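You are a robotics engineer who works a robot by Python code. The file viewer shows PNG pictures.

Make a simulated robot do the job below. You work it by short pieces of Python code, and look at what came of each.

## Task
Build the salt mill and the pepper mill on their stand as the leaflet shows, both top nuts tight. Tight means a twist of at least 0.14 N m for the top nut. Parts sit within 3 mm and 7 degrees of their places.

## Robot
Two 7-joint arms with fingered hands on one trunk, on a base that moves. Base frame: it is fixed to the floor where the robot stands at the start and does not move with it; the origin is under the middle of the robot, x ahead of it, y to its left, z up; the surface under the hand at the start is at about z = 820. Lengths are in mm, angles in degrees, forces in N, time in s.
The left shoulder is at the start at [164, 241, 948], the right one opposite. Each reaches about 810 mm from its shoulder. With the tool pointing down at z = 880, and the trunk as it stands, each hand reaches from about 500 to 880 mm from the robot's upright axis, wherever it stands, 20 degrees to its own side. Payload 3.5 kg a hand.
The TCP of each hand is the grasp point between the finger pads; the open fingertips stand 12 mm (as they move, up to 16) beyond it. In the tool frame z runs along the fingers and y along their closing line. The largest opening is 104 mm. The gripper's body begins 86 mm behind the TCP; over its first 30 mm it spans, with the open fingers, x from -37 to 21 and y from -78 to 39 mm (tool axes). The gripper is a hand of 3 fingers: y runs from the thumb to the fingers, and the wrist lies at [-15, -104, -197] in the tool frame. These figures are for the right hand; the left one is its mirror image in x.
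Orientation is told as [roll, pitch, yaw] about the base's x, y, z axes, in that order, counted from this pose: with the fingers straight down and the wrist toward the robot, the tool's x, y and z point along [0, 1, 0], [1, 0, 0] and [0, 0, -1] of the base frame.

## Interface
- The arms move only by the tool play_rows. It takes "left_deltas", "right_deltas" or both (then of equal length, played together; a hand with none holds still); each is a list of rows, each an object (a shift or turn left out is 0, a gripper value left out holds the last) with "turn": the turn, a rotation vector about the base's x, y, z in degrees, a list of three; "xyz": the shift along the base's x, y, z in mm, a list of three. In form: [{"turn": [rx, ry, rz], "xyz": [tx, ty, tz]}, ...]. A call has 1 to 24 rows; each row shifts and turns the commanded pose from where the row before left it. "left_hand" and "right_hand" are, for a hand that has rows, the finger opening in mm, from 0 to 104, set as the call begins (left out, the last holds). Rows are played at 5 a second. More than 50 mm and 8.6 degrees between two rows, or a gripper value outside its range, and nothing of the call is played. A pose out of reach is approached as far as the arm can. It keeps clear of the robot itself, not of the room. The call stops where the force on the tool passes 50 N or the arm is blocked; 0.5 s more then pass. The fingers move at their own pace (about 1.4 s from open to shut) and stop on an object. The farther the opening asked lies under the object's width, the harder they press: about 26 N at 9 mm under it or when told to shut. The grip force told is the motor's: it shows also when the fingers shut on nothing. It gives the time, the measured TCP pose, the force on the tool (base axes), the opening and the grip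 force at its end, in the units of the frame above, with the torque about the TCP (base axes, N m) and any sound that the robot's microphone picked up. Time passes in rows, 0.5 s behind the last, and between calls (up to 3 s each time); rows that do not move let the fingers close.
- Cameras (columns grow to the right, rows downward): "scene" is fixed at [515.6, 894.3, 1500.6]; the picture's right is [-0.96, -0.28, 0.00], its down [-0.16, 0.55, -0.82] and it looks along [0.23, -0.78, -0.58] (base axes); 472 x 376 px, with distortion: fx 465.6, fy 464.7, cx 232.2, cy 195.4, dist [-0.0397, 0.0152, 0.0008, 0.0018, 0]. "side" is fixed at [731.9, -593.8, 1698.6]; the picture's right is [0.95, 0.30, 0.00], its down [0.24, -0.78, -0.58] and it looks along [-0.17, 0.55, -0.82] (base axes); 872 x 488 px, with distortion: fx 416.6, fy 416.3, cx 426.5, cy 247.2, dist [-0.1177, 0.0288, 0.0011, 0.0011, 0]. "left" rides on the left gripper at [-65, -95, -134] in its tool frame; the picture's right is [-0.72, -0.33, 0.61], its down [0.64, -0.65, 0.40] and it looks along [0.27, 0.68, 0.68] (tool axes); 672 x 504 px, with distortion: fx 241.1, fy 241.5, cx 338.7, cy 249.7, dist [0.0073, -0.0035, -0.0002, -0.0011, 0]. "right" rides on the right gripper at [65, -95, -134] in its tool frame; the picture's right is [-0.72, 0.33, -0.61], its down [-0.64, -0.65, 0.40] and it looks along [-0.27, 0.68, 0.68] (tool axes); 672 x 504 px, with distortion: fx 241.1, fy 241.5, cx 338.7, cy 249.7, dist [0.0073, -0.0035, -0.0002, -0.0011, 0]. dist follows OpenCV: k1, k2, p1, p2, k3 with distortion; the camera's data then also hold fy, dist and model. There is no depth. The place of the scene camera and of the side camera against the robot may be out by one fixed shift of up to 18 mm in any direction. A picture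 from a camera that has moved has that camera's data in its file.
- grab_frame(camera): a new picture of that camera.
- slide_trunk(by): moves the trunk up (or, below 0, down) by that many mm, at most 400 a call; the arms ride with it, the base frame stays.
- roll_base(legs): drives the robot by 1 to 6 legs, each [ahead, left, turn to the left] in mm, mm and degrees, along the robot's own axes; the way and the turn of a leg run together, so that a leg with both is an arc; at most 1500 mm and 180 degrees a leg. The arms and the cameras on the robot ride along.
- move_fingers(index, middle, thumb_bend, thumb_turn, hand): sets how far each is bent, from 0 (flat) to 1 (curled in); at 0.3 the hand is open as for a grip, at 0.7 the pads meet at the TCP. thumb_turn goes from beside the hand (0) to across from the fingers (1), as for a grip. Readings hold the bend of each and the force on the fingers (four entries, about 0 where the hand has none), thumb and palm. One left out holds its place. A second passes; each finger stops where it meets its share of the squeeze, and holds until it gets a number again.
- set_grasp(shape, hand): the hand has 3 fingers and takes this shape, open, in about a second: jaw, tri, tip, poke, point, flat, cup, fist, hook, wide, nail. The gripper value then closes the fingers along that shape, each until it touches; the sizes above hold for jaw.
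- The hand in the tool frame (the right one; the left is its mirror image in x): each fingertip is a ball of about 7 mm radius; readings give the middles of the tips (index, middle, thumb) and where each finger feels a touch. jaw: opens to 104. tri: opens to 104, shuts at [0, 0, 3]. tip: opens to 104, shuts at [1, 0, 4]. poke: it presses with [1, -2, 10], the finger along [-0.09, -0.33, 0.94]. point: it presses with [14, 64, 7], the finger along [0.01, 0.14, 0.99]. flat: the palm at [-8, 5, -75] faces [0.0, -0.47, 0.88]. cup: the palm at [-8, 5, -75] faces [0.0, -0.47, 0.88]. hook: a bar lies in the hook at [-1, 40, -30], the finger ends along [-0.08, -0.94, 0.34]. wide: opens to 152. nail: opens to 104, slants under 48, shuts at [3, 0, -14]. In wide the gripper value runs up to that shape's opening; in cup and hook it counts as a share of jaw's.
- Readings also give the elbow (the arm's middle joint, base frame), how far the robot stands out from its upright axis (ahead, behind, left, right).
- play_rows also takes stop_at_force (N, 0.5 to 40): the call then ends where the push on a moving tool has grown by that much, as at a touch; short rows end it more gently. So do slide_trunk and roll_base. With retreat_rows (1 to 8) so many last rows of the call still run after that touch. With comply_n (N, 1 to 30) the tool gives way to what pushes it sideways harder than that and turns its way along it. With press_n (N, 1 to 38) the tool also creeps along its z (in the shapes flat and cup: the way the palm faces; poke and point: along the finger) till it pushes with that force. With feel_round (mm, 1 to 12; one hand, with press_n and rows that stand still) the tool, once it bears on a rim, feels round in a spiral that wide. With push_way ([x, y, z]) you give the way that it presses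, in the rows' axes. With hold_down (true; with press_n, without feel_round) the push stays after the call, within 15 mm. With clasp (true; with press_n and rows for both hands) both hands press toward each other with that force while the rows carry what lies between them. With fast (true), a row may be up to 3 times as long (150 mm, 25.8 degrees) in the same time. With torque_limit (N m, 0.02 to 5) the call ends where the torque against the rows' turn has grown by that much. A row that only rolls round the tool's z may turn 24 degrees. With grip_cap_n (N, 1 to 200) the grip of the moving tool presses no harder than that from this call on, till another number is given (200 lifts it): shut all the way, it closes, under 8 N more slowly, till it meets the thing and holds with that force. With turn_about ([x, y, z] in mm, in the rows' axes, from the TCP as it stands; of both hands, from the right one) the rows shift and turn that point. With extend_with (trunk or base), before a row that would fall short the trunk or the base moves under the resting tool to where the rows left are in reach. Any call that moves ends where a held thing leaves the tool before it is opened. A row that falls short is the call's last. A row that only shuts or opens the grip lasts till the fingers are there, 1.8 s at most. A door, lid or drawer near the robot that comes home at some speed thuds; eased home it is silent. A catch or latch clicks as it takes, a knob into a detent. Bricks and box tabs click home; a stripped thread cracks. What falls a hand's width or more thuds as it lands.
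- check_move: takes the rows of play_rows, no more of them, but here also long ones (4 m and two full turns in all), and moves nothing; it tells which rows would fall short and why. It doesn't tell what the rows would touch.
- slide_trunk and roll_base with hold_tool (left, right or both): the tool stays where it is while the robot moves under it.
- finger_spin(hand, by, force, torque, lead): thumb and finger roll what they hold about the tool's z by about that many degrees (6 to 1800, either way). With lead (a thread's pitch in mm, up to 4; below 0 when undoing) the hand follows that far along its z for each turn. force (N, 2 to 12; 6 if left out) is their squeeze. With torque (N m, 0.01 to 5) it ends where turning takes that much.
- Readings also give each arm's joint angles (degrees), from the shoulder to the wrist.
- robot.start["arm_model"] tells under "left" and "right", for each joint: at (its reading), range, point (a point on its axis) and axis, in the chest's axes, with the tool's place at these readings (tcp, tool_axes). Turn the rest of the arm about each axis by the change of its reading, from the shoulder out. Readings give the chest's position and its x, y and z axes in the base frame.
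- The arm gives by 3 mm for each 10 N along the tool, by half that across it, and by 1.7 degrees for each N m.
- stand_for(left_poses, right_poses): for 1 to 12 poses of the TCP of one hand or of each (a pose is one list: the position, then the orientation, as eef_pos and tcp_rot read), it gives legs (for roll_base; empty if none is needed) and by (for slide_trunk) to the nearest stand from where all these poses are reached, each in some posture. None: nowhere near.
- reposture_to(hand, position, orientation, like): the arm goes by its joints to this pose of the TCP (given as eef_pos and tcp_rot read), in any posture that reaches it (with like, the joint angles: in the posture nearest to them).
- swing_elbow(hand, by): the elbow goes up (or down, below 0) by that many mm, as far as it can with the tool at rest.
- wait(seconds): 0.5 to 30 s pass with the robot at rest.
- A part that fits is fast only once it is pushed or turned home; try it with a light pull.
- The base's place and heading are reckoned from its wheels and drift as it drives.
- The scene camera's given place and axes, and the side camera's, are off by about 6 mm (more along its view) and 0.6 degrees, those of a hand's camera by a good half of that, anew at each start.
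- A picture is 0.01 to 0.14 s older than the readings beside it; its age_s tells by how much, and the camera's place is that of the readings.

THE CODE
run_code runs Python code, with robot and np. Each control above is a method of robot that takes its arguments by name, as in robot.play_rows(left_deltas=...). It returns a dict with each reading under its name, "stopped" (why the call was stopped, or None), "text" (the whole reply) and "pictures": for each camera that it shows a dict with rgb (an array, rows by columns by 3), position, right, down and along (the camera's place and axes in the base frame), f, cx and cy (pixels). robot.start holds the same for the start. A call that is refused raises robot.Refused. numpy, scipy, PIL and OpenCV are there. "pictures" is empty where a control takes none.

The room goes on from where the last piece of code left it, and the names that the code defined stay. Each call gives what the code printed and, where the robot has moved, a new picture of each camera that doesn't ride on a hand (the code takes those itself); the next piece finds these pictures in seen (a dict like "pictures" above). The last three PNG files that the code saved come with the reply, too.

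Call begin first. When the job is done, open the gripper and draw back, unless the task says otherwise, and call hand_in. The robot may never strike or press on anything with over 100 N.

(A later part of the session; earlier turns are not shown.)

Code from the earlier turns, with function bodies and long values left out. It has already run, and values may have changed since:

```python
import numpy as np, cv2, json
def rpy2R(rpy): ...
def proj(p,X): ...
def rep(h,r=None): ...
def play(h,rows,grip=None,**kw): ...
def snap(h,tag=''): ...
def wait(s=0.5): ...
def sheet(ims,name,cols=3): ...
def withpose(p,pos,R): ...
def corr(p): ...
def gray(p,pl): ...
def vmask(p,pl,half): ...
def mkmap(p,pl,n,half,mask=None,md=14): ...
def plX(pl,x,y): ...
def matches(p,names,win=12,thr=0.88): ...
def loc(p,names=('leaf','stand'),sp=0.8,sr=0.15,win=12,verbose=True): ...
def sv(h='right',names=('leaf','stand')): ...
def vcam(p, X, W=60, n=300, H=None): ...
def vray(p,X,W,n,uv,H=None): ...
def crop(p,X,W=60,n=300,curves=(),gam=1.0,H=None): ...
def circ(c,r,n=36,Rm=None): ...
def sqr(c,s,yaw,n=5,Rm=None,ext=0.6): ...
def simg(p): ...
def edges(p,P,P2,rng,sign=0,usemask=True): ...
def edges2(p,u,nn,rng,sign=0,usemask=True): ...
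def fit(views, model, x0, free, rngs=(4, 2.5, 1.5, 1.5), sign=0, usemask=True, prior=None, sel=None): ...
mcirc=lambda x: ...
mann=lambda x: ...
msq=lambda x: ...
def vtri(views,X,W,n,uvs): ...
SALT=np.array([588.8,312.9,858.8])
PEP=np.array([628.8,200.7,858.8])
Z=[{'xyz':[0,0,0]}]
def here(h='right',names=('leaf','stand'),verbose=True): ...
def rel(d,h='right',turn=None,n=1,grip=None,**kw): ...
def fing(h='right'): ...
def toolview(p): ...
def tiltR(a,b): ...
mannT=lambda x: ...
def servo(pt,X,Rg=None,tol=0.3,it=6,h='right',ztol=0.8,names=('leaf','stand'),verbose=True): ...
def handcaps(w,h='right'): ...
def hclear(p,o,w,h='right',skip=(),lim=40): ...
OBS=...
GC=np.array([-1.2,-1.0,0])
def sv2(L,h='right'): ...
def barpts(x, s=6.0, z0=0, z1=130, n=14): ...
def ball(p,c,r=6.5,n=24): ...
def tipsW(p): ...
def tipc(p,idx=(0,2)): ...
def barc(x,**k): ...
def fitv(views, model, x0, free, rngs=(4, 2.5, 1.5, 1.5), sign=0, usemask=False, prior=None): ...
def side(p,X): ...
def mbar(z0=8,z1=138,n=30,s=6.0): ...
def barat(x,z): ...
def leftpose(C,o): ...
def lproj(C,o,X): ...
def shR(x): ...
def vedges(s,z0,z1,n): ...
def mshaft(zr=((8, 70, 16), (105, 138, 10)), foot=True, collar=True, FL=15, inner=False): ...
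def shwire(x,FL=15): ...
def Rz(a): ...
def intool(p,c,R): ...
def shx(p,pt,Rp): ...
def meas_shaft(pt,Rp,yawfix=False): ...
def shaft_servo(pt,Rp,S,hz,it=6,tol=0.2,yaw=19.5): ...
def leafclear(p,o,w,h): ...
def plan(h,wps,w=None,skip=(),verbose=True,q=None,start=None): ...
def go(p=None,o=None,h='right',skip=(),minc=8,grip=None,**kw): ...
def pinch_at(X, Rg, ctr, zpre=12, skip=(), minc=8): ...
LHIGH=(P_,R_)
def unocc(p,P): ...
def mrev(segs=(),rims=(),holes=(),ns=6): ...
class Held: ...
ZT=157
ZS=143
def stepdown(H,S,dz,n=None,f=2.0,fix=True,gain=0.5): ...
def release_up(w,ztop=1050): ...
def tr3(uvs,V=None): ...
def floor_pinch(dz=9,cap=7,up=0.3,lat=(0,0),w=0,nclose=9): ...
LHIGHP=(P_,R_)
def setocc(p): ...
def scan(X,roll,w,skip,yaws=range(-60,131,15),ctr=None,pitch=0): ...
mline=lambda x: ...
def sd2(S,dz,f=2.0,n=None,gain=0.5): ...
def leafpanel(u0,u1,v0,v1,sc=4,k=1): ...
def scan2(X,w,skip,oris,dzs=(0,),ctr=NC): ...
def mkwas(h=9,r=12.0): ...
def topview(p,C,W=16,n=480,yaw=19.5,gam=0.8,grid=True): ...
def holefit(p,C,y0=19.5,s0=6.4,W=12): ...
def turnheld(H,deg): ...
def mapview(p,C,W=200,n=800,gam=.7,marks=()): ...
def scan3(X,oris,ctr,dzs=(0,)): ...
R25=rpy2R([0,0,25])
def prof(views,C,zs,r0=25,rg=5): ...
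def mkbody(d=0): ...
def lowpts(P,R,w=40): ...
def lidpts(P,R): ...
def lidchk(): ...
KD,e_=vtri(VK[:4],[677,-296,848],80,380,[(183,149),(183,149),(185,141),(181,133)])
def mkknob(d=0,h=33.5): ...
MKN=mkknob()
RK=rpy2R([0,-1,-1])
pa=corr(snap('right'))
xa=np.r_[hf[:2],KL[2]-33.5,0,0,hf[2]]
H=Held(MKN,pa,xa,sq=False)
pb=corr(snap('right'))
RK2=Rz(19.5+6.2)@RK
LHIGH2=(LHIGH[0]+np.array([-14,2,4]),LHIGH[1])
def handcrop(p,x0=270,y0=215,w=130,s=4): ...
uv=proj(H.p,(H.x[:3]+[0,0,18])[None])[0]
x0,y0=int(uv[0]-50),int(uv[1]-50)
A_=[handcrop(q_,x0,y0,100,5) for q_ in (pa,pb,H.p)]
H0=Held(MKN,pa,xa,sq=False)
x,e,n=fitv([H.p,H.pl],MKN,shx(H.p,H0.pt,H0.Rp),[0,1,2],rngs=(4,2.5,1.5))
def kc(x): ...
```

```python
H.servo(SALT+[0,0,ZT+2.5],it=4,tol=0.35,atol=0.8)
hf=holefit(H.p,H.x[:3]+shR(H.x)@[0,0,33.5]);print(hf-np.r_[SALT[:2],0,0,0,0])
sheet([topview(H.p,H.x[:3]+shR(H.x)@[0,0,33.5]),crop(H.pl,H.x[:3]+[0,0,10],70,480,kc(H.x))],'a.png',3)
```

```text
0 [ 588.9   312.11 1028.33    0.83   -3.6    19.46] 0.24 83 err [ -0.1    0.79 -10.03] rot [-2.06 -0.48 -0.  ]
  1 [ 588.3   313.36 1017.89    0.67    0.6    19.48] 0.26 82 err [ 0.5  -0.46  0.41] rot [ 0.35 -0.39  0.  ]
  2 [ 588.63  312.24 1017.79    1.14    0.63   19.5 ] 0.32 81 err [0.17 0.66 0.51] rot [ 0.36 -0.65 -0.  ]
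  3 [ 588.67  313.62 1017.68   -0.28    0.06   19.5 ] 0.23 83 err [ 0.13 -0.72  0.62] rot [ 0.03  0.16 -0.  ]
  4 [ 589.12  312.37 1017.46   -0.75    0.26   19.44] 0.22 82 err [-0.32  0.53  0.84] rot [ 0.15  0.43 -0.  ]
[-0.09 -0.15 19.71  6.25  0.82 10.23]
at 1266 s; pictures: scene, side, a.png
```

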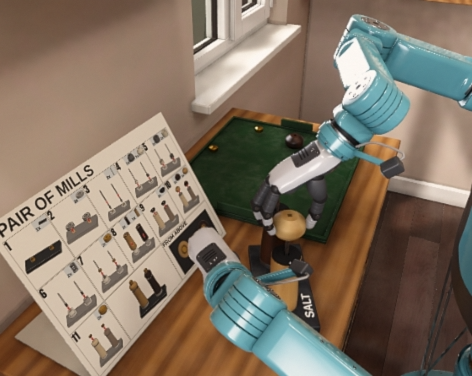

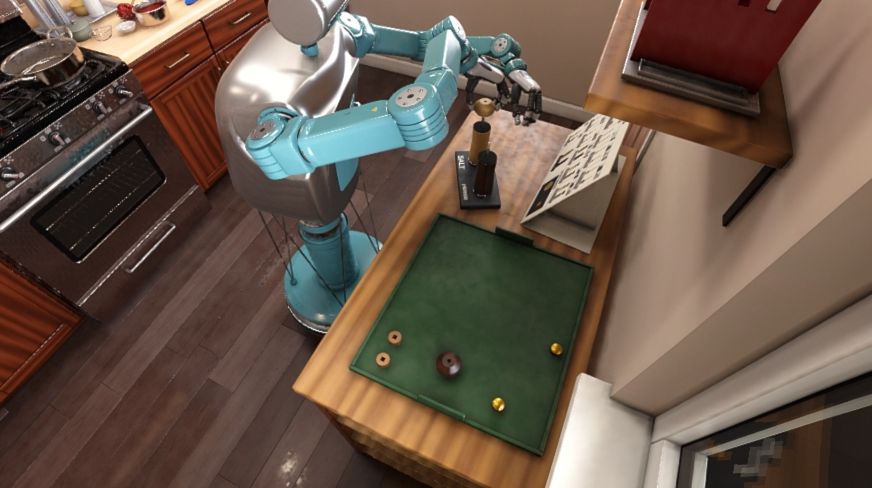

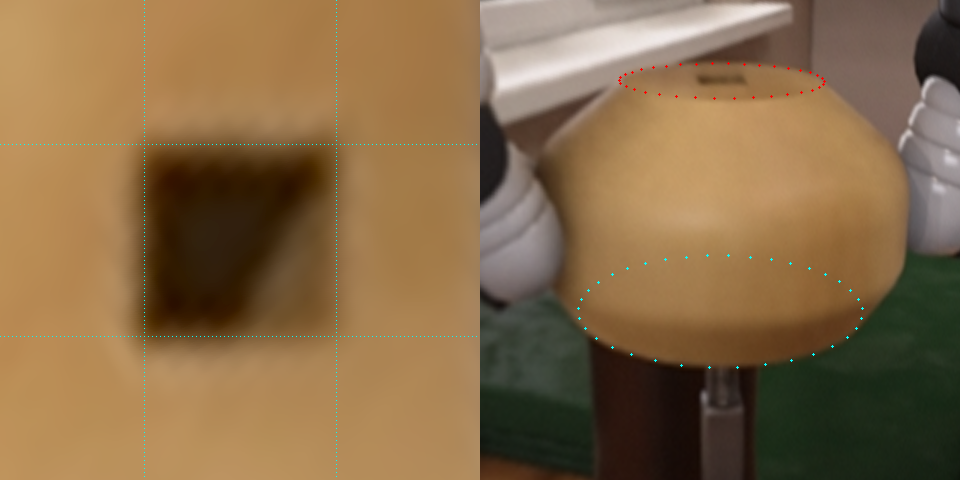

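```python
ims=[]
for dz in (4,5,4,4,4,8,9,6):
    ok=stepdown(H,SALT,dz,gain=0.4,f=2.5)
    ims.append(crop(H.pl,SALT+[0,0,ZS],100,380,gam=.8))
    if not ok:break
fing()
sheet(ims,'a.png',4)
```

```text
z 155.5 xy err [-0.26 -1.05] lean/yaw [-2.13 -0.2  19.51] slip [0.24 0.23 0.39] F [0.9, 0.5, -0.1] gf 12.0 
z 150.8 xy err [ 0.06 -0.18] lean/yaw [-1.11 -0.2  19.46] slip [-0.18 -0.1  -0.32] F [-0.2, 0.0, -0.3] gf 12.1 
z 146.6 xy err [0.35 0.12] lean/yaw [ 0.03 -0.02 19.5 ] slip [ 0.02 -0.11 -0.57] F [-0.6, -0.4, 0.0] gf 12.2 
z 142.9 xy err [0.36 0.08] lean/yaw [-0.01  0.47 19.48] slip [-0.31 -0.05  0.42] F [0.1, -1.1, -0.7] gf 12.2 
z 138.4 xy err [-0.16  0.17] lean/yaw [-1.36  0.94 19.48] slip [ 0.69 -0.19 -0.16] F [-0.1, 0.0, -1.2] gf 12.2 
z 130.5 xy err [-0.44  0.09] lean/yaw [-1.95  1.01 19.44] slip [-0.11 -0.    0.4 ] F [0.6, 0.4, -0.4] gf 11.9 
z 121.8 xy err [-0.43  0.54] lean/yaw [-1.2   0.84 19.49] slip [-0.27  0.35 -0.35] F [-0.5, 0.0, -1.0] gf 11.7 
z 115.5 xy err [0.29 0.5 ] lean/yaw [-1.83  0.06 19.44] slip [0.19 0.06 0.2 ] F [0.0, 0.1, -0.1] gf 12.2 
w 44.3 gf 12.3 ff [5.4, 6.4, 0.1, 0.0, 11.4, 0.0] tips [[9.4, 27.4, 3.6], [-9.3, 28.9, 3.0], [0.1, -33.2, 3.5]] ['right_touch: [[6.8, 24.2, 3.4], [-8.0, 24.8, 4.0], [1.7, -27.8, 3.1]]']
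at 1277 s; pictures: scene, side, a.png
```

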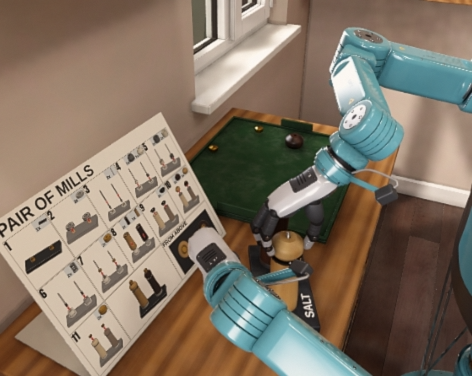

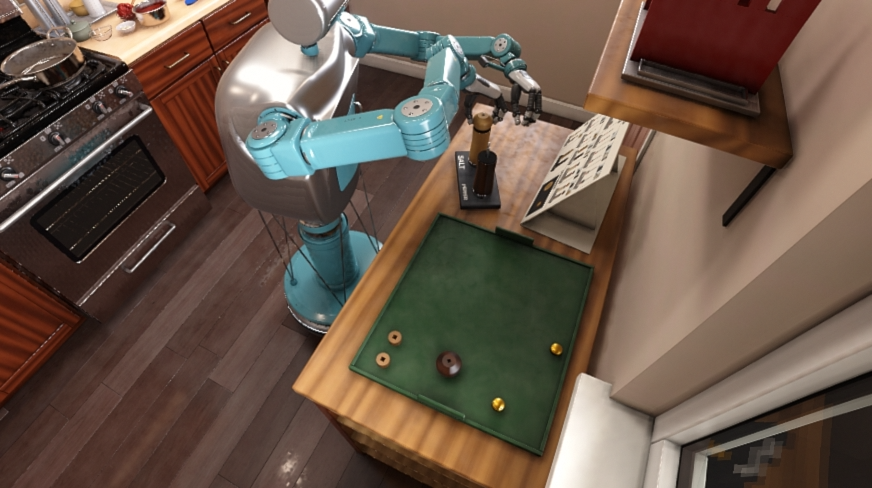

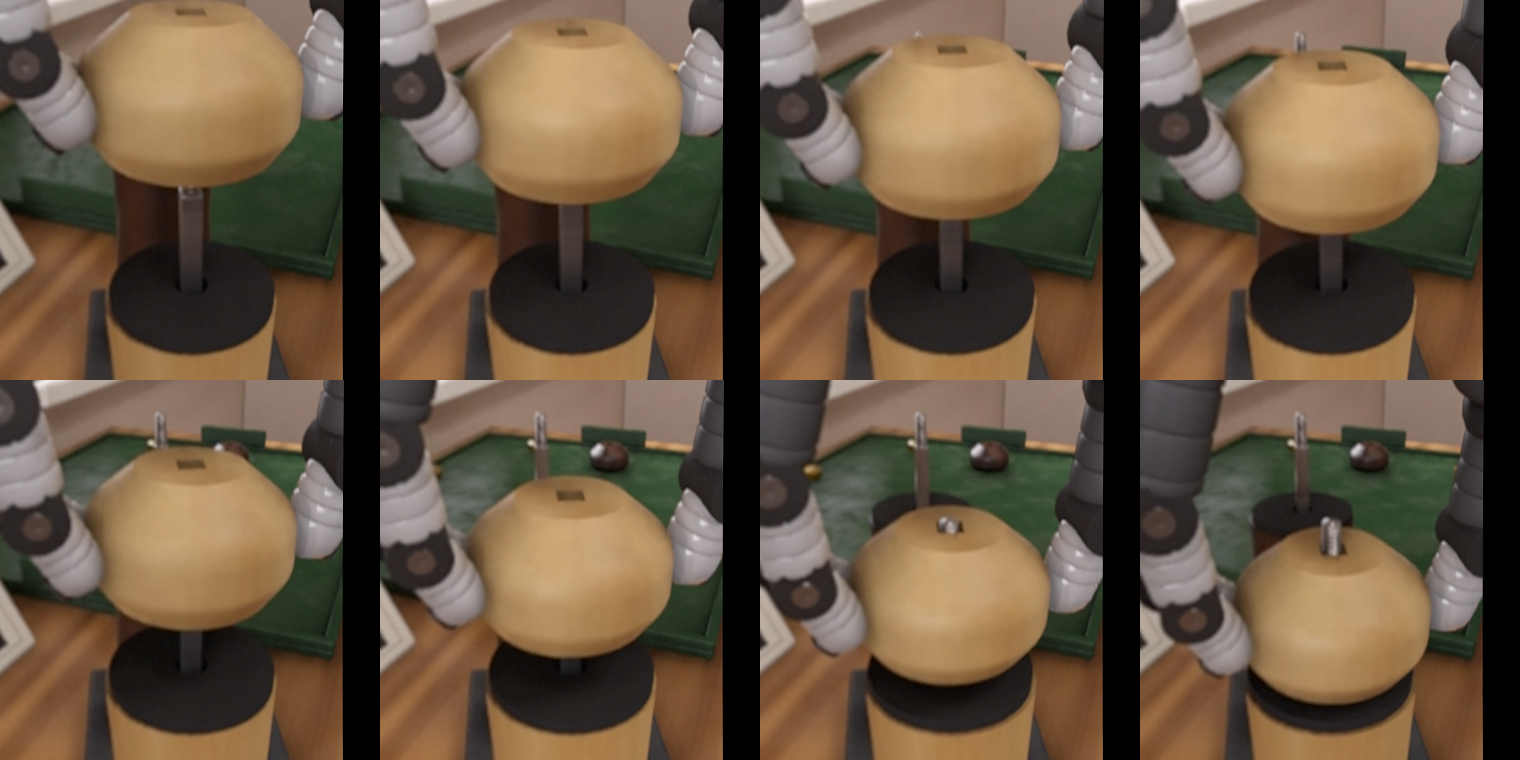

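```python
stepdown(H,SALT,6.5,n=6,gain=0.0,f=3.5)
play('right',Z*6,72,grip_cap_n=200);fing()
rel([0,0,62],n=6);rep('right')
p=here(verbose=False);q=loc(snap('left'),verbose=False);setocc(p)
x,e,n=fitv([p,q],MKN,np.r_[SALT+[0,0,111.4],0,0,0],range(5),rngs=(4,2.5,1.5));print(x-np.r_[SALT,0,0,0],e,n)
sheet([crop(q,SALT+[0,0,130],90,480,gam=.8),crop(q,SALT+[0,0,130],90,480,[MKN(x,q,x)[0]],gam=.8),crop(p,SALT+[0,0,130],90,480,gam=.8)],'b.png',4)
OBS['saltk']=(SALT[0],SALT[1],1005,27)
go([600,250,1062],R25);go([660,60,1055],R25)
go(*LHIGH,h='left');LHIGHP2=(LHIGHP[0]+np.array([-6,2,6]),LHIGHP[1]);go(*LHIGHP2,h='left')
scan2([*KD[:2],846],72,('knobD',),[[0,-1,y] for y in(10,20,30,38)],ctr=GC)
```

```text
z 111.9 xy err [ 0.75 -0.33] lean/yaw [ 0.09 -1.85 19.45] slip [-0.2   0.23 -0.22] F [0.1, -0.4, 1.5] gf 11.6 STOP
w 75.4 gf 0.0 ff [0.0, 0.0, 0.1, 0.0, 0.0, 0.1] tips [[9.1, 43.3, 4.1], [-9.0, 42.9, 3.4], [-0.7, -44.2, 3.4]] []
t=1283.4 right pos=[589.3, 315.0, 1048.3] rot=[-2.3, -1.3, 24.7] F=[0.3, -0.6, -0.4] T=[0.02, -0.01, 0.0] w=75.4 gf=0.1 stop=None
[ -0.93   0.27 111.71   1.94  -1.55   0.  ] 0.27 107
go right [598.5, 249.8, 1061.9] [0.5, -0.5, 24.9] F=[0.3, 0.3, 0.1] clr=36 elbow=[533.0, -86.2, 1224.0] w=75.4
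go right [660.1, 59.9, 1056.5] [-0.2, 0.2, 25.0] F=[-0.6, -0.6, 0.5] clr=37 elbow=[487.3, -257.1, 1190.6] w=75.4
go left [701.6, 360.1, 970.0] [-30.1, -25.0, -28.0] F=[-0.9, 0.2, 0.0] clr=71 elbow=[344.5, 592.9, 1008.3] w=10.3
go left [737.1, 277.9, 982.6] [-29.7, -25.0, -32.1] F=[-0.3, -0.6, 1.5] clr=53 elbow=[399.2, 533.0, 1018.9] w=10.3
0 [0, -1, 10] ik 0 [  93   91 -100   98   80  -35   12] elb [ 314 -380 1126] {} {} leaf 388
0 [0, -1, 20] ik 0 [ 93  91 -99  94  96 -35 -11] elb [ 318 -379 1125] {} {} leaf 381
0 [0, -1, 30] ik 0 [ 93  89 -99  88 111 -38 -33] elb [ 326 -377 1124] {} {} leaf 375
0 [0, -1, 38] ik 0 [ 92  87 -99  84 120 -43 -48] elb [ 336 -374 1123] {} {} leaf 371
at 1288 s; pictures: scene, side, b.png
```

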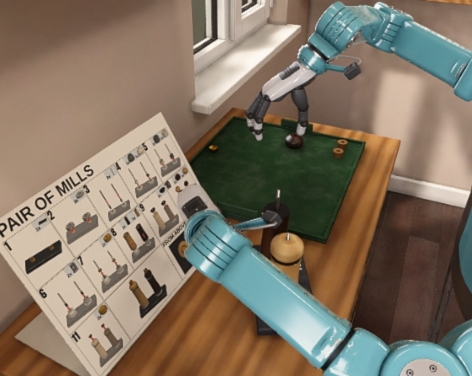

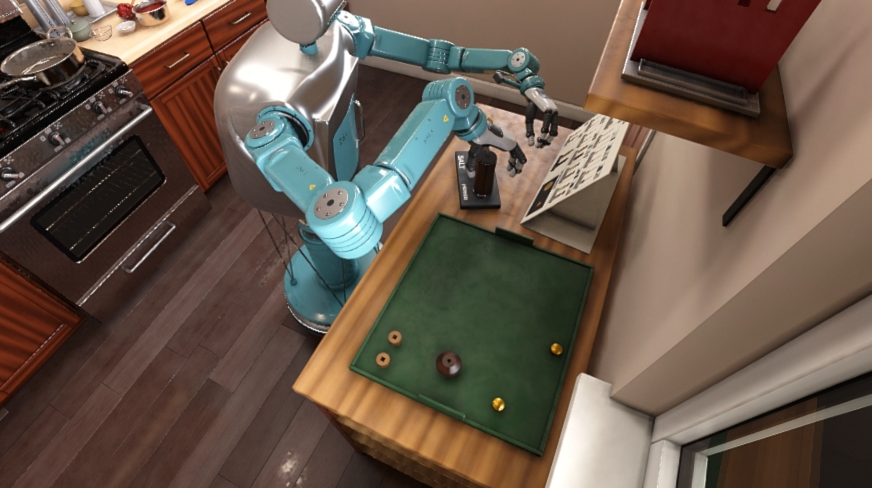

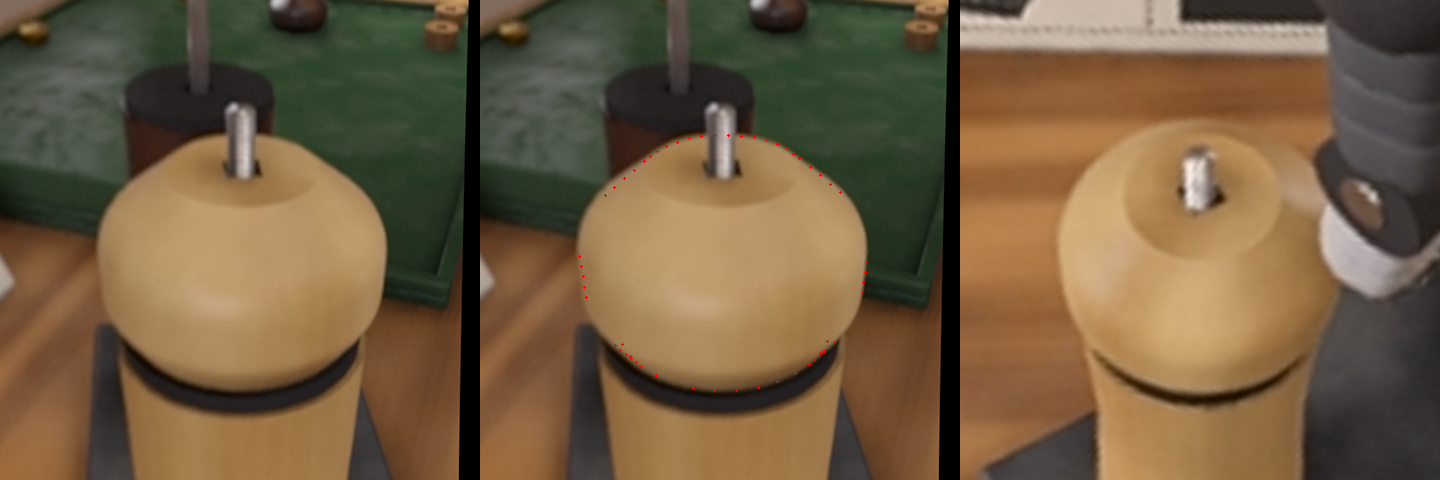

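```python
RK=rpy2R([0,-1,33]);MKND=mkknob(-0.3)
go([680,-230,940],RK,grip=72)
go(KD+[0,0,30]-RK@GC,RK,skip=('knobD',))
go(KD+[0,0,-8]-RK@GC,RK,skip=('knobD',),step=8,stop_at_force=3)
wait(0.5);p=corr(snap('right'));setocc(p)
gc=p['tv']+p['Rv']@GC;hf=holefit(p,KD,33);print('grasp centre',gc,hf);fing()
r=rel(np.r_[(hf[:2]-gc[:2])*.8,846.3-gc[2]],n=4,stop_at_force=2.5);rep('right')
play('right',Z*10,0,grip_cap_n=5);fing();play('right',Z*4,0,grip_cap_n=12);fing();rep('right')
wait(0.5);pa=corr(snap('right'));setocc(pa);hf=holefit(pa,KD,33);print(hf)
xa=np.r_[hf[:2],KD[2]-33.5,0,0,hf[2]];H=Held(MKND,pa,xa,sq=False)
rel([0,0,15],n=5);fing();wait(0.5);pb=corr(snap('right'));setocc(pb);xb_=shx(pb,H.pt,H.Rp);hf2=holefit(pb,xb_[:3]+[0,0,33.5],33);print(xb_,hf2)
sheet([crop(q_,x_[:3]+[0,0,20],110,600,[MKND(x_,q_,x_)[0]],gam=.7) for q_,x_ in ((pa,xa),(pb,xb_))],'a.png',3)
```

```text
go right [681.2, -228.4, 937.0] [0.4, -0.9, 33.3] F=[-0.3, -0.4, -0.3] clr=69 elbow=[330.7, -375.0, 1129.4] w=75.4
go right [679.8, -296.4, 893.8] [-0.2, -1.2, 32.6] F=[-0.6, 0.4, -0.1] clr=83 elbow=[319.8, -380.6, 1129.1] w=75.4
go right [679.4, -295.1, 852.1] [-0.3, -1.2, 33.1] F=[-0.7, 0.2, -0.4] clr=69 elbow=[326.4, -376.7, 1125.9] w=75.4
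grasp centre [ 678.69 -296.34  852.94] [ 679.64 -297.27   34.05    6.44    0.69    3.92]
w 75.4 gf 0.0 ff [0.0, 0.0, 0.1, 0.0, 0.1, 0.1] tips [[9.1, 43.3, 4.1], [-9.0, 42.9, 3.4], [-0.7, -44.2, 3.4]] []
t=1294.7 right pos=[680.4, -296.0, 845.5] rot=[-0.2, -1.1, 33.1] F=[0.1, 0.1, -0.1] T=[-0.02, 0.02, -0.02] w=75.4 gf=0.1 stop=None
w 47.1 gf 5.4 ff [2.1, 2.5, 0.0, 0.1, 4.7, 0.1] tips [[9.2, 26.7, 3.9], [-9.0, 27.9, 3.4], [-0.6, -37.0, 3.5]] ['right_touch: [[7.9, 20.2, 2.9], [-8.3, 21.9, 3.7], [-0.5, -30.9, 2.7]]']
w 43.7 gf 12.3 ff [5.7, 6.9, 0.1, 0.0, 12.0, 0.0] tips [[7.8, 25.1, 3.8], [-9.3, 25.5, 4.0], [-0.2, -35.9, 2.9]] ['right_touch: [[6.9, 21.2, 4.0], [-7.7, 20.8, 3.6], [-1.2, -30.8, 2.8]]']
t=1298.7 right pos=[680.6, -295.7, 845.7] rot=[-0.3, -1.2, 33.1] F=[-0.4, 0.5, -0.1] T=[0.0, 0.01, 0.0] w=43.7 gf=12.3 stop=None
[ 678.07 -298.5    34.49    6.44    0.67    4.62]
w 43.7 gf 11.6 ff [5.7, 6.7, 0.1, 0.1, 12.0, 0.0] tips [[7.8, 25.1, 3.8], [-9.3, 25.5, 4.0], [-0.2, -35.9, 2.9]] ['right_touch: [[7.5, 20.6, 4.3], [-8.3, 20.6, 4.1], [-1.2, -31.4, 2.3]]']
[ 676.61 -298.3   842.67    0.01    0.06   34.56] [ 676.57 -298.26   34.53    6.41    0.67    5.  ]
at 1301 s; pictures: scene, side, a.png
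```

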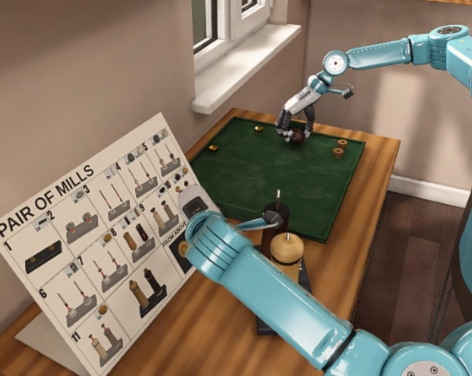

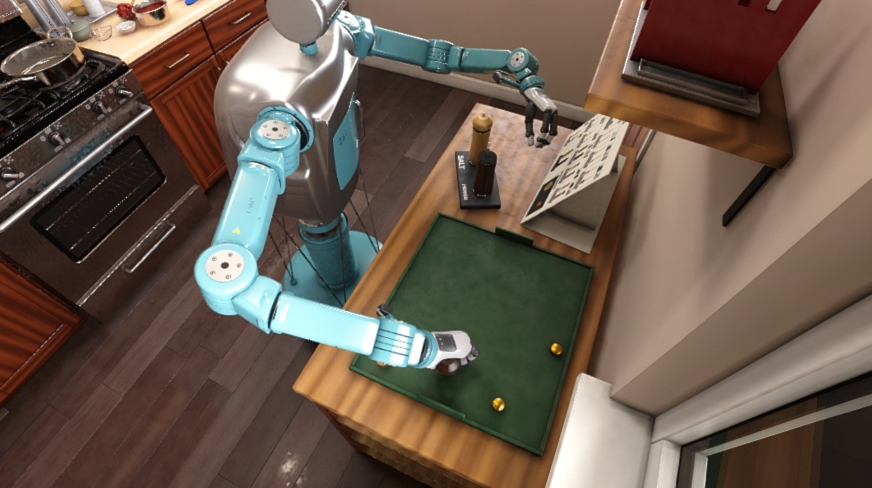

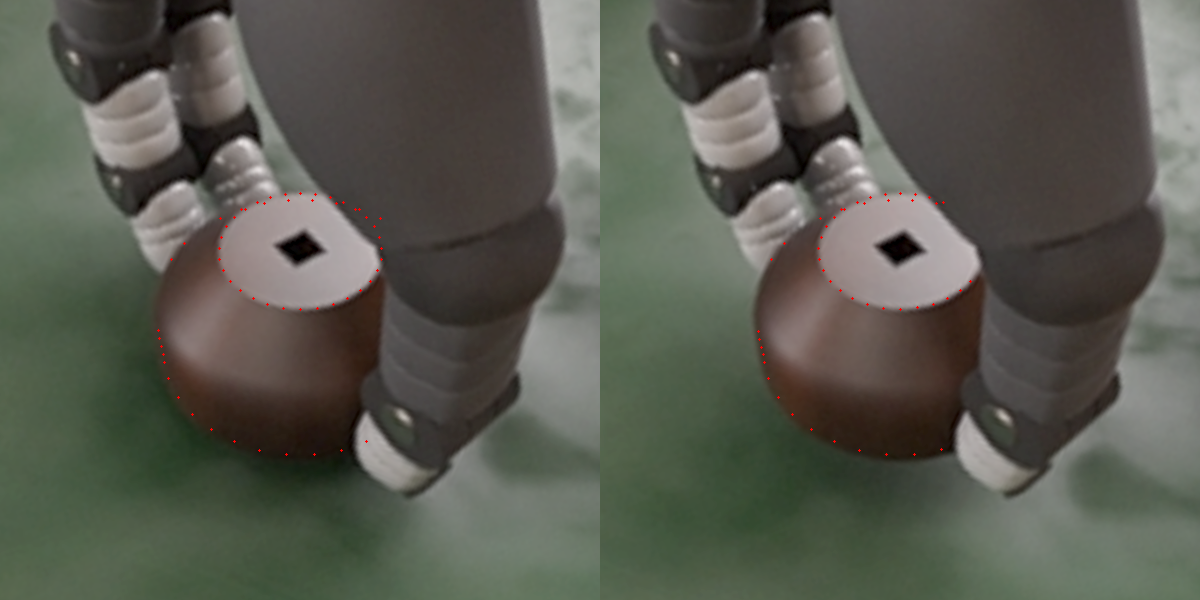

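```python
OBS.pop('knobD',None)
RK2=Rz(19.5-34.5)@RK
go([690,-250,910],RK,step=20)
go([670,0,1075],RK2,step=25);fing()
go([635,170,1070],RK2,step=25)
go(PEP+[0,0,ZT+12]-RK2@H.pt,RK2,minc=0,step=20);fing()
H.meas(rngs=(6,4,2.5,1.5));print(H.x-np.r_[PEP,0,0,0],H.e,H.n)
H.servo(PEP+[0,0,ZT+2.5],it=3,tol=0.45,atol=1.5)
T=H.x[:3]+shR(H.x)@[0,0,33.5];hf=holefit(H.p,T);print(hf-np.r_[PEP[:2],0,0,0,0])
sheet([topview(H.p,T,gam=.6),crop(H.pl,H.x[:3]+[0,0,10],70,480,kc(H.x),gam=.7),crop(H.pl,H.x[:3]+[0,0,10],70,480,[MKND(H.x,H.pl,H.x)[0]],gam=.7),crop(H.p,H.x[:3]+[0,0,15],80,480,[MKND(H.x,H.p,H.x)[0]],gam=.7)],'a.png',4)
```

```text
go right [690.2, -249.4, 908.3] [0.3, -0.9, 33.0] F=[-0.6, 0.8, -1.4] clr=86 elbow=[332.9, -373.8, 1124.9] w=43.6
go right [669.3, 1.6, 1076.4] [0.0, -0.7, 18.4] F=[0.1, 0.3, -1.3] clr=180 elbow=[464.7, -284.6, 1173.3] w=43.6
w 43.6 gf 11.6 ff [5.7, 6.6, 0.0, 0.0, 11.8, 0.1] tips [[7.8, 25.1, 3.8], [-9.5, 24.9, 3.7], [1.2, -36.8, 2.8]] ['right_touch: [[7.3, 21.0, 3.6], [-7.8, 20.7, 4.1], [-1.3, -31.2, 2.8]]']
go right [635.0, 167.9, 1070.0] [-0.3, -1.3, 17.8] F=[-0.3, 0.3, -0.8] clr=47 elbow=[528.8, -150.9, 1204.6] w=43.9
go right [631.3, 203.3, 1047.7] [0.4, -1.0, 17.8] F=[-0.2, 0.3, -1.2] clr=22 elbow=[534.6, -120.1, 1194.3] w=43.9
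w 43.9 gf 12.0 ff [5.7, 7.0, 0.1, 0.1, 12.6, 0.0] tips [[8.6, 26.1, 3.6], [-9.5, 24.9, 3.7], [0.7, -37.5, 3.1]] ['right_touch: [[8.3, 19.8, 3.6], [-8.1, 21.1, 3.9], [0.2, -32.0, 2.7]]']
[ -3.4    2.43 170.47   4.16  -5.68  19.28] 0.31 89
  0 [ 625.4   203.11 1029.29    4.04   -6.02   19.27] 0.36 88 err [  3.4   -2.41 -10.99] rot [-3.45 -2.32 -0.  ]
  1 [ 629.51  200.22 1018.19   -0.06    0.32   19.24] 0.24 88 err [-0.71  0.48  0.11] rot [0.19 0.03 0.  ]
  2 [ 628.08  201.12 1018.15    0.7    -0.47   19.25] 0.35 89 err [ 0.72 -0.42  0.15] rot [-0.27 -0.4  -0.  ]
  3 [ 629.47  200.36 1017.98    0.08   -0.26   19.23] 0.27 90 err [-0.67  0.34  0.32] rot [-0.15 -0.04  0.  ]
[ 0.88 -0.44 20.25  6.76  0.64  2.28]
at 1312 s; pictures: scene, side, a.png
```

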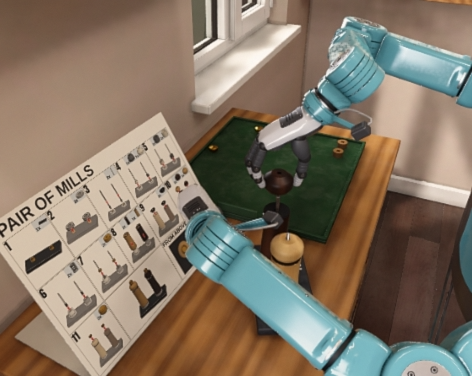

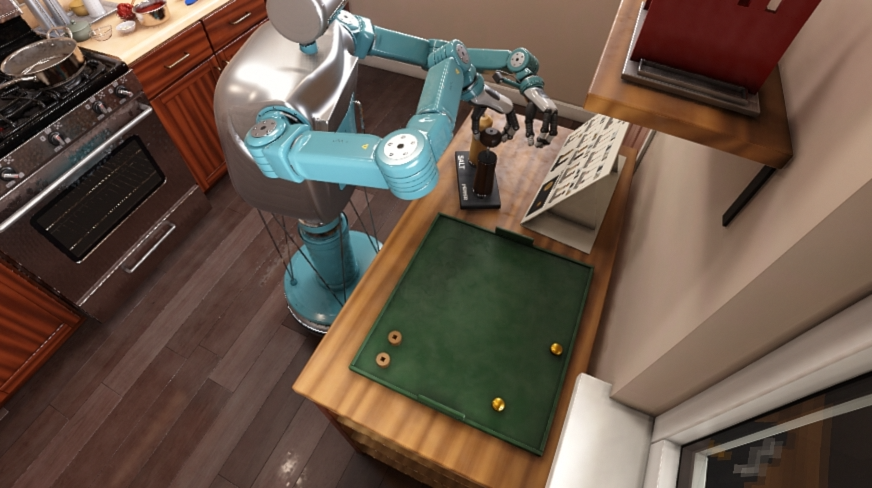

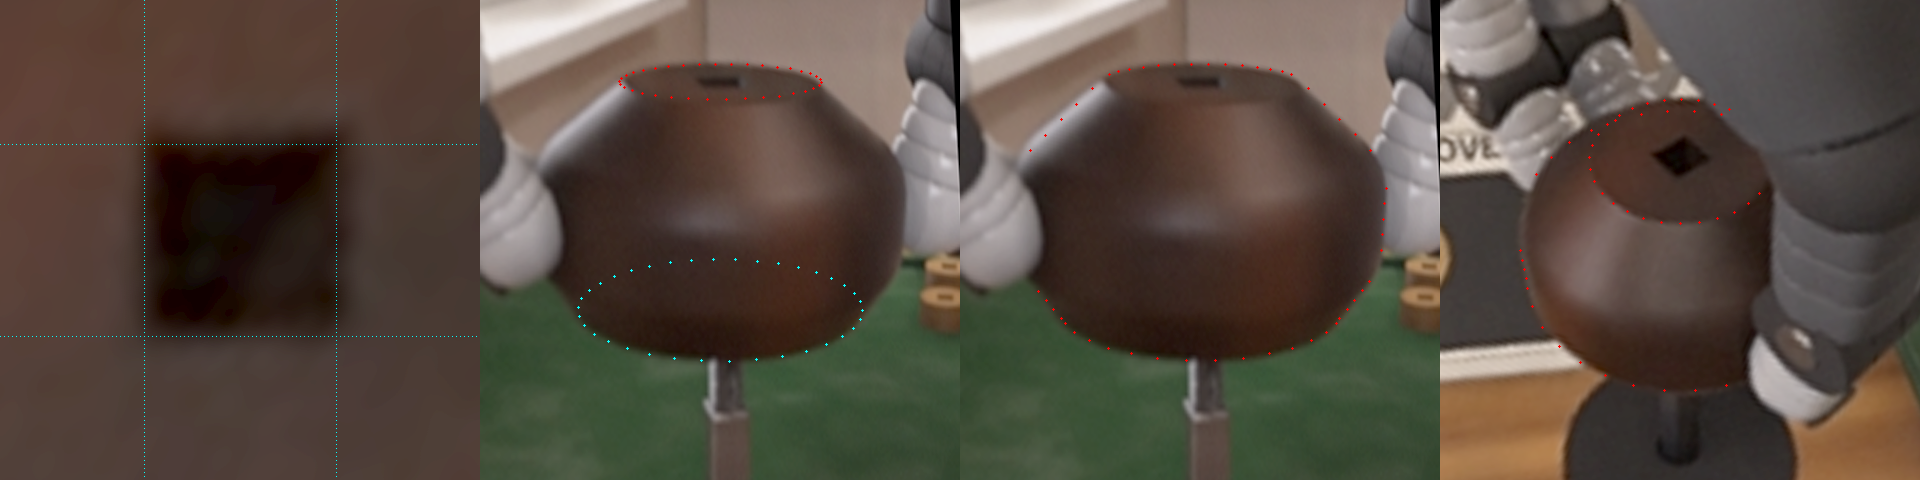

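```python
rel([-0.3,0.15,0]);H.meas();print(H.x-np.r_[PEP,0,0,0])
ims=[]
for dz in (4,5,4,4,4,8,9,6):
    ok=stepdown(H,PEP,dz,gain=0.35,f=2.5)
    ims.append(crop(H.pl,PEP+[0,0,ZS],100,380,gam=.7))
    if not ok:break
fing()
sheet(ims,'a.png',4)
```

```text
[  0.92  -1.09 159.14   0.3    1.98  19.23]
z 155.5 xy err [-0.23 -0.52] lean/yaw [-0.59  1.76 19.23] slip [0.21 0.35 0.08] F [-0.5, -0.1, -1.5] gf 12.8 
z 150.7 xy err [-0.44  0.23] lean/yaw [-0.16  1.61 19.23] slip [-0.07 -0.   -0.21] F [0.2, 0.3, 0.0] gf 12.1 
z 146.7 xy err [0.14 0.15] lean/yaw [-0.81  1.1  19.23] slip [-0.07  0.14  0.21] F [0.5, 0.1, -0.9] gf 11.3 
z 142.9 xy err [ 0.1  -0.09] lean/yaw [-0.95  0.89 19.23] slip [ 0.1   0.1  -0.08] F [0.7, 0.7, -0.7] gf 12.6 
z 138.8 xy err [-0.2  -0.21] lean/yaw [-1.55  0.7  19.21] slip [0.14 0.05 0.11] F [-0.7, 0.4, 0.2] gf 12.5 
z 131.3 xy err [-0.07 -0.28] lean/yaw [-1.94  1.48 19.23] slip [-0.25  0.11  0.66] F [0.8, 0.4, 0.3] gf 11.9 
z 121.8 xy err [-0.38 -0.16] lean/yaw [-0.63  1.73 19.22] slip [ 0.24 -0.66 -0.92] F [0.1, -0.7, 0.6] gf 12.5 
z 116.5 xy err [ 0.12 -1.29] lean/yaw [-0.57 -1.59 19.24] slip [-0.34  1.14  0.26] F [0.4, 0.2, -0.3] gf 11.6 
w 44.6 gf 12.0 ff [6.1, 6.4, 0.0, 0.0, 12.4, 0.1] tips [[8.5, 24.7, 4.7], [-10.0, 24.9, 3.9], [0.9, -36.8, 2.5]] ['right_touch: [[8.3, 20.1, 3.8], [-8.3, 19.9, 3.5], [0.6, -31.7, 3.1]]']
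at 1325 s; pictures: scene, side, a.png
```

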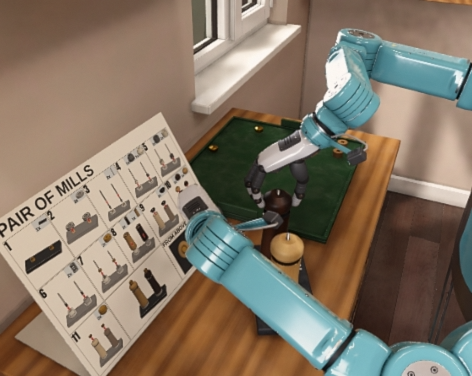

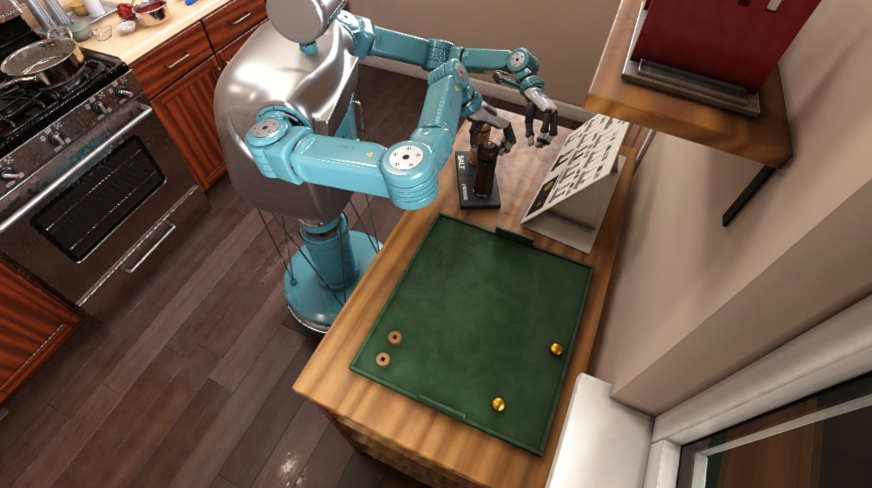

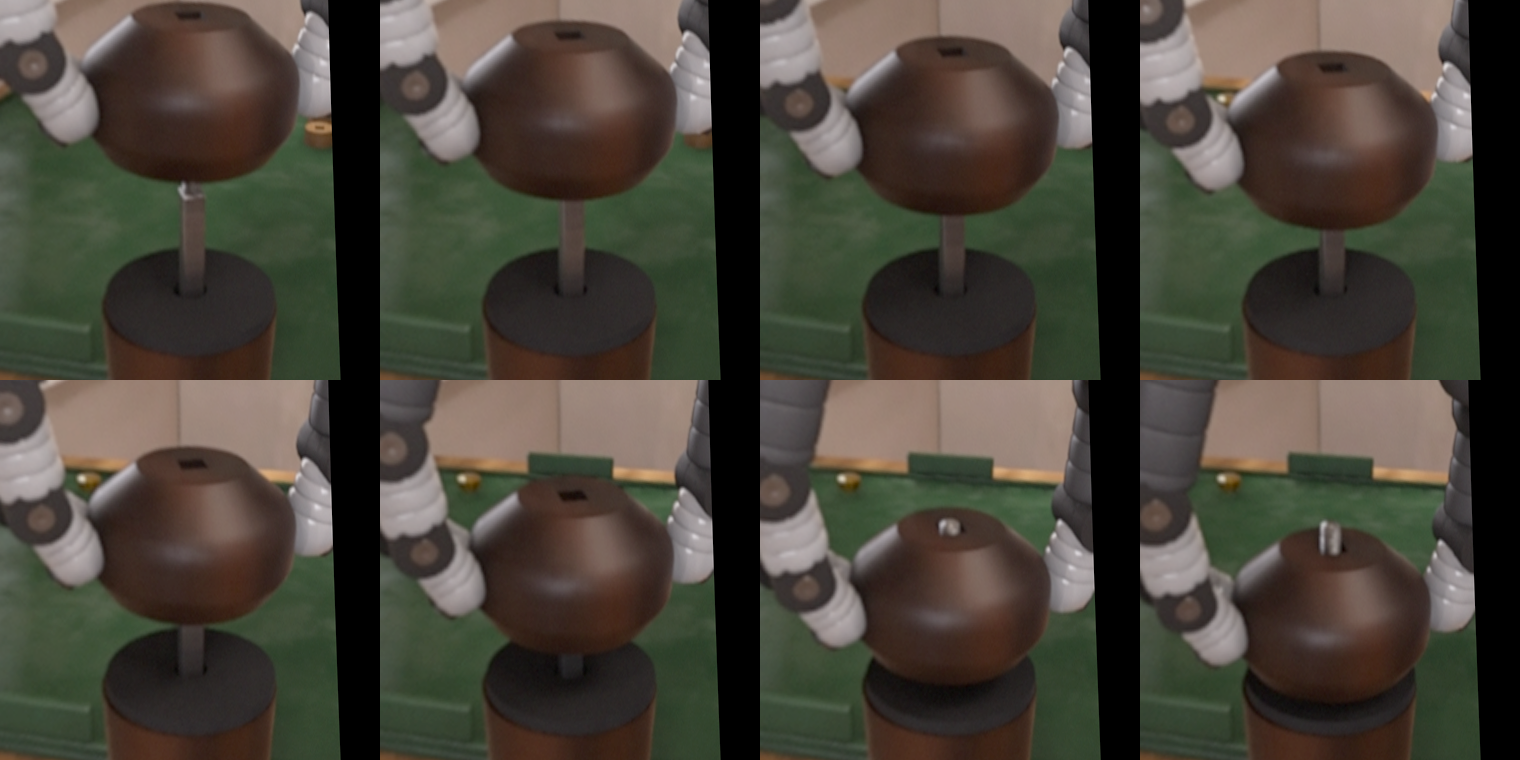

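```python
stepdown(H,PEP,7,n=7,gain=0.0,f=3.5)
play('right',Z*6,72,grip_cap_n=200);fing()
rel([0,0,62],n=6);rep('right')
p=here(verbose=False);q=loc(snap('left'),verbose=False);setocc(p)
x,e,n=fitv([p,q],MKND,np.r_[PEP+[0,0,111.4],0,0,0],range(5),rngs=(4,2.5,1.5));print(x-np.r_[PEP,0,0,0],e,n)
sheet([crop(q,PEP+[0,0,130],90,480,gam=.7),crop(q,PEP+[0,0,130],90,480,[MKND(x,q,x)[0]],gam=.7),crop(p,PEP+[0,0,130],90,480,gam=.7)],'b.png',4)
OBS['pepk']=(PEP[0],PEP[1],1005,27)
go([680,50,1055],R25)
VN=[]
for P_,o in (([800,-170,950],[0,0,0]),([865,-205,900],[0,0,0]),([850,-185,890],[0,-15,-10]),([835,-165,878],[0,-40,-20]),([780,-330,900],[0,0,0]),([765,-335,885],[0,-15,-20]),([750,-300,878],[0,-40,-35])):
    try: go(P_,o);sv2(VN)
    except RuntimeError as e_:print(e_)
sheet([crop(p,[890,-195,838],45,450,gam=.7) for p in VN[:4]]+[crop(p,[791,-344,838],45,450,gam=.7) for p in VN[4:]],'a.png',4)
```

```text
z 111.4 xy err [ 0.56 -0.12] lean/yaw [ 1.65 -1.75 19.22] slip [-0.22 -1.42  0.1 ] F [0.2, -0.2, 1.3] gf 12.7 STOP
w 72.9 gf 0.1 ff [0.0, 0.0, 0.0, 0.1, 0.0, 0.0] tips [[8.4, 43.5, 3.4], [-9.9, 42.4, 3.7], [-0.3, -44.4, 3.1]] []
t=1331.5 right pos=[633.6, 202.8, 1047.7] rot=[-3.8, -1.9, 17.9] F=[1.3, -0.8, 0.1] T=[0.0, -0.02, 0.0] w=72.9 gf=0.1 stop=None
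[ -1.28   0.14 111.15   5.08  -2.54   0.  ] 0.39 91
go right [680.2, 47.8, 1056.8] [0.1, -0.3, 25.2] F=[-0.5, -0.5, -0.4] clr=32 elbow=[487.3, -260.2, 1172.3] w=72.9
go right [798.7, -170.8, 948.4] [-0.1, 0.4, 0.1] F=[-0.1, 0.4, 0.3] clr=98 elbow=[448.0, -308.7, 1124.3] w=72.9
go right [865.5, -202.9, 900.7] [0.2, 0.2, 0.2] F=[0.6, -0.3, 0.6] clr=42 elbow=[483.5, -265.3, 1104.3] w=72.9
go right [849.3, -184.0, 891.7] [0.2, -15.5, -10.0] F=[-0.5, 0.6, -1.2] clr=42 elbow=[450.7, -303.1, 1094.0] w=72.9
go right [836.8, -163.5, 876.4] [0.0, -40.3, -20.3] F=[-0.6, -0.3, 0.8] clr=45 elbow=[448.0, -292.3, 1046.2] w=72.9
go right [779.2, -330.5, 901.6] [0.4, 0.3, 0.1] F=[-0.5, 0.7, -0.7] clr=43 elbow=[397.0, -350.4, 1119.6] w=72.9
go right [765.9, -336.2, 885.2] [0.0, -14.9, -20.1] F=[-0.2, 0.2, 0.5] clr=35 elbow=[355.1, -365.8, 1114.2] w=72.9
go right [748.8, -299.5, 878.5] [0.1, -40.0, -35.0] F=[1.1, 0.0, 0.1] clr=37 elbow=[377.0, -353.9, 1090.1] w=72.9
at 1346 s; pictures: scene, side, b.png, a.png
```

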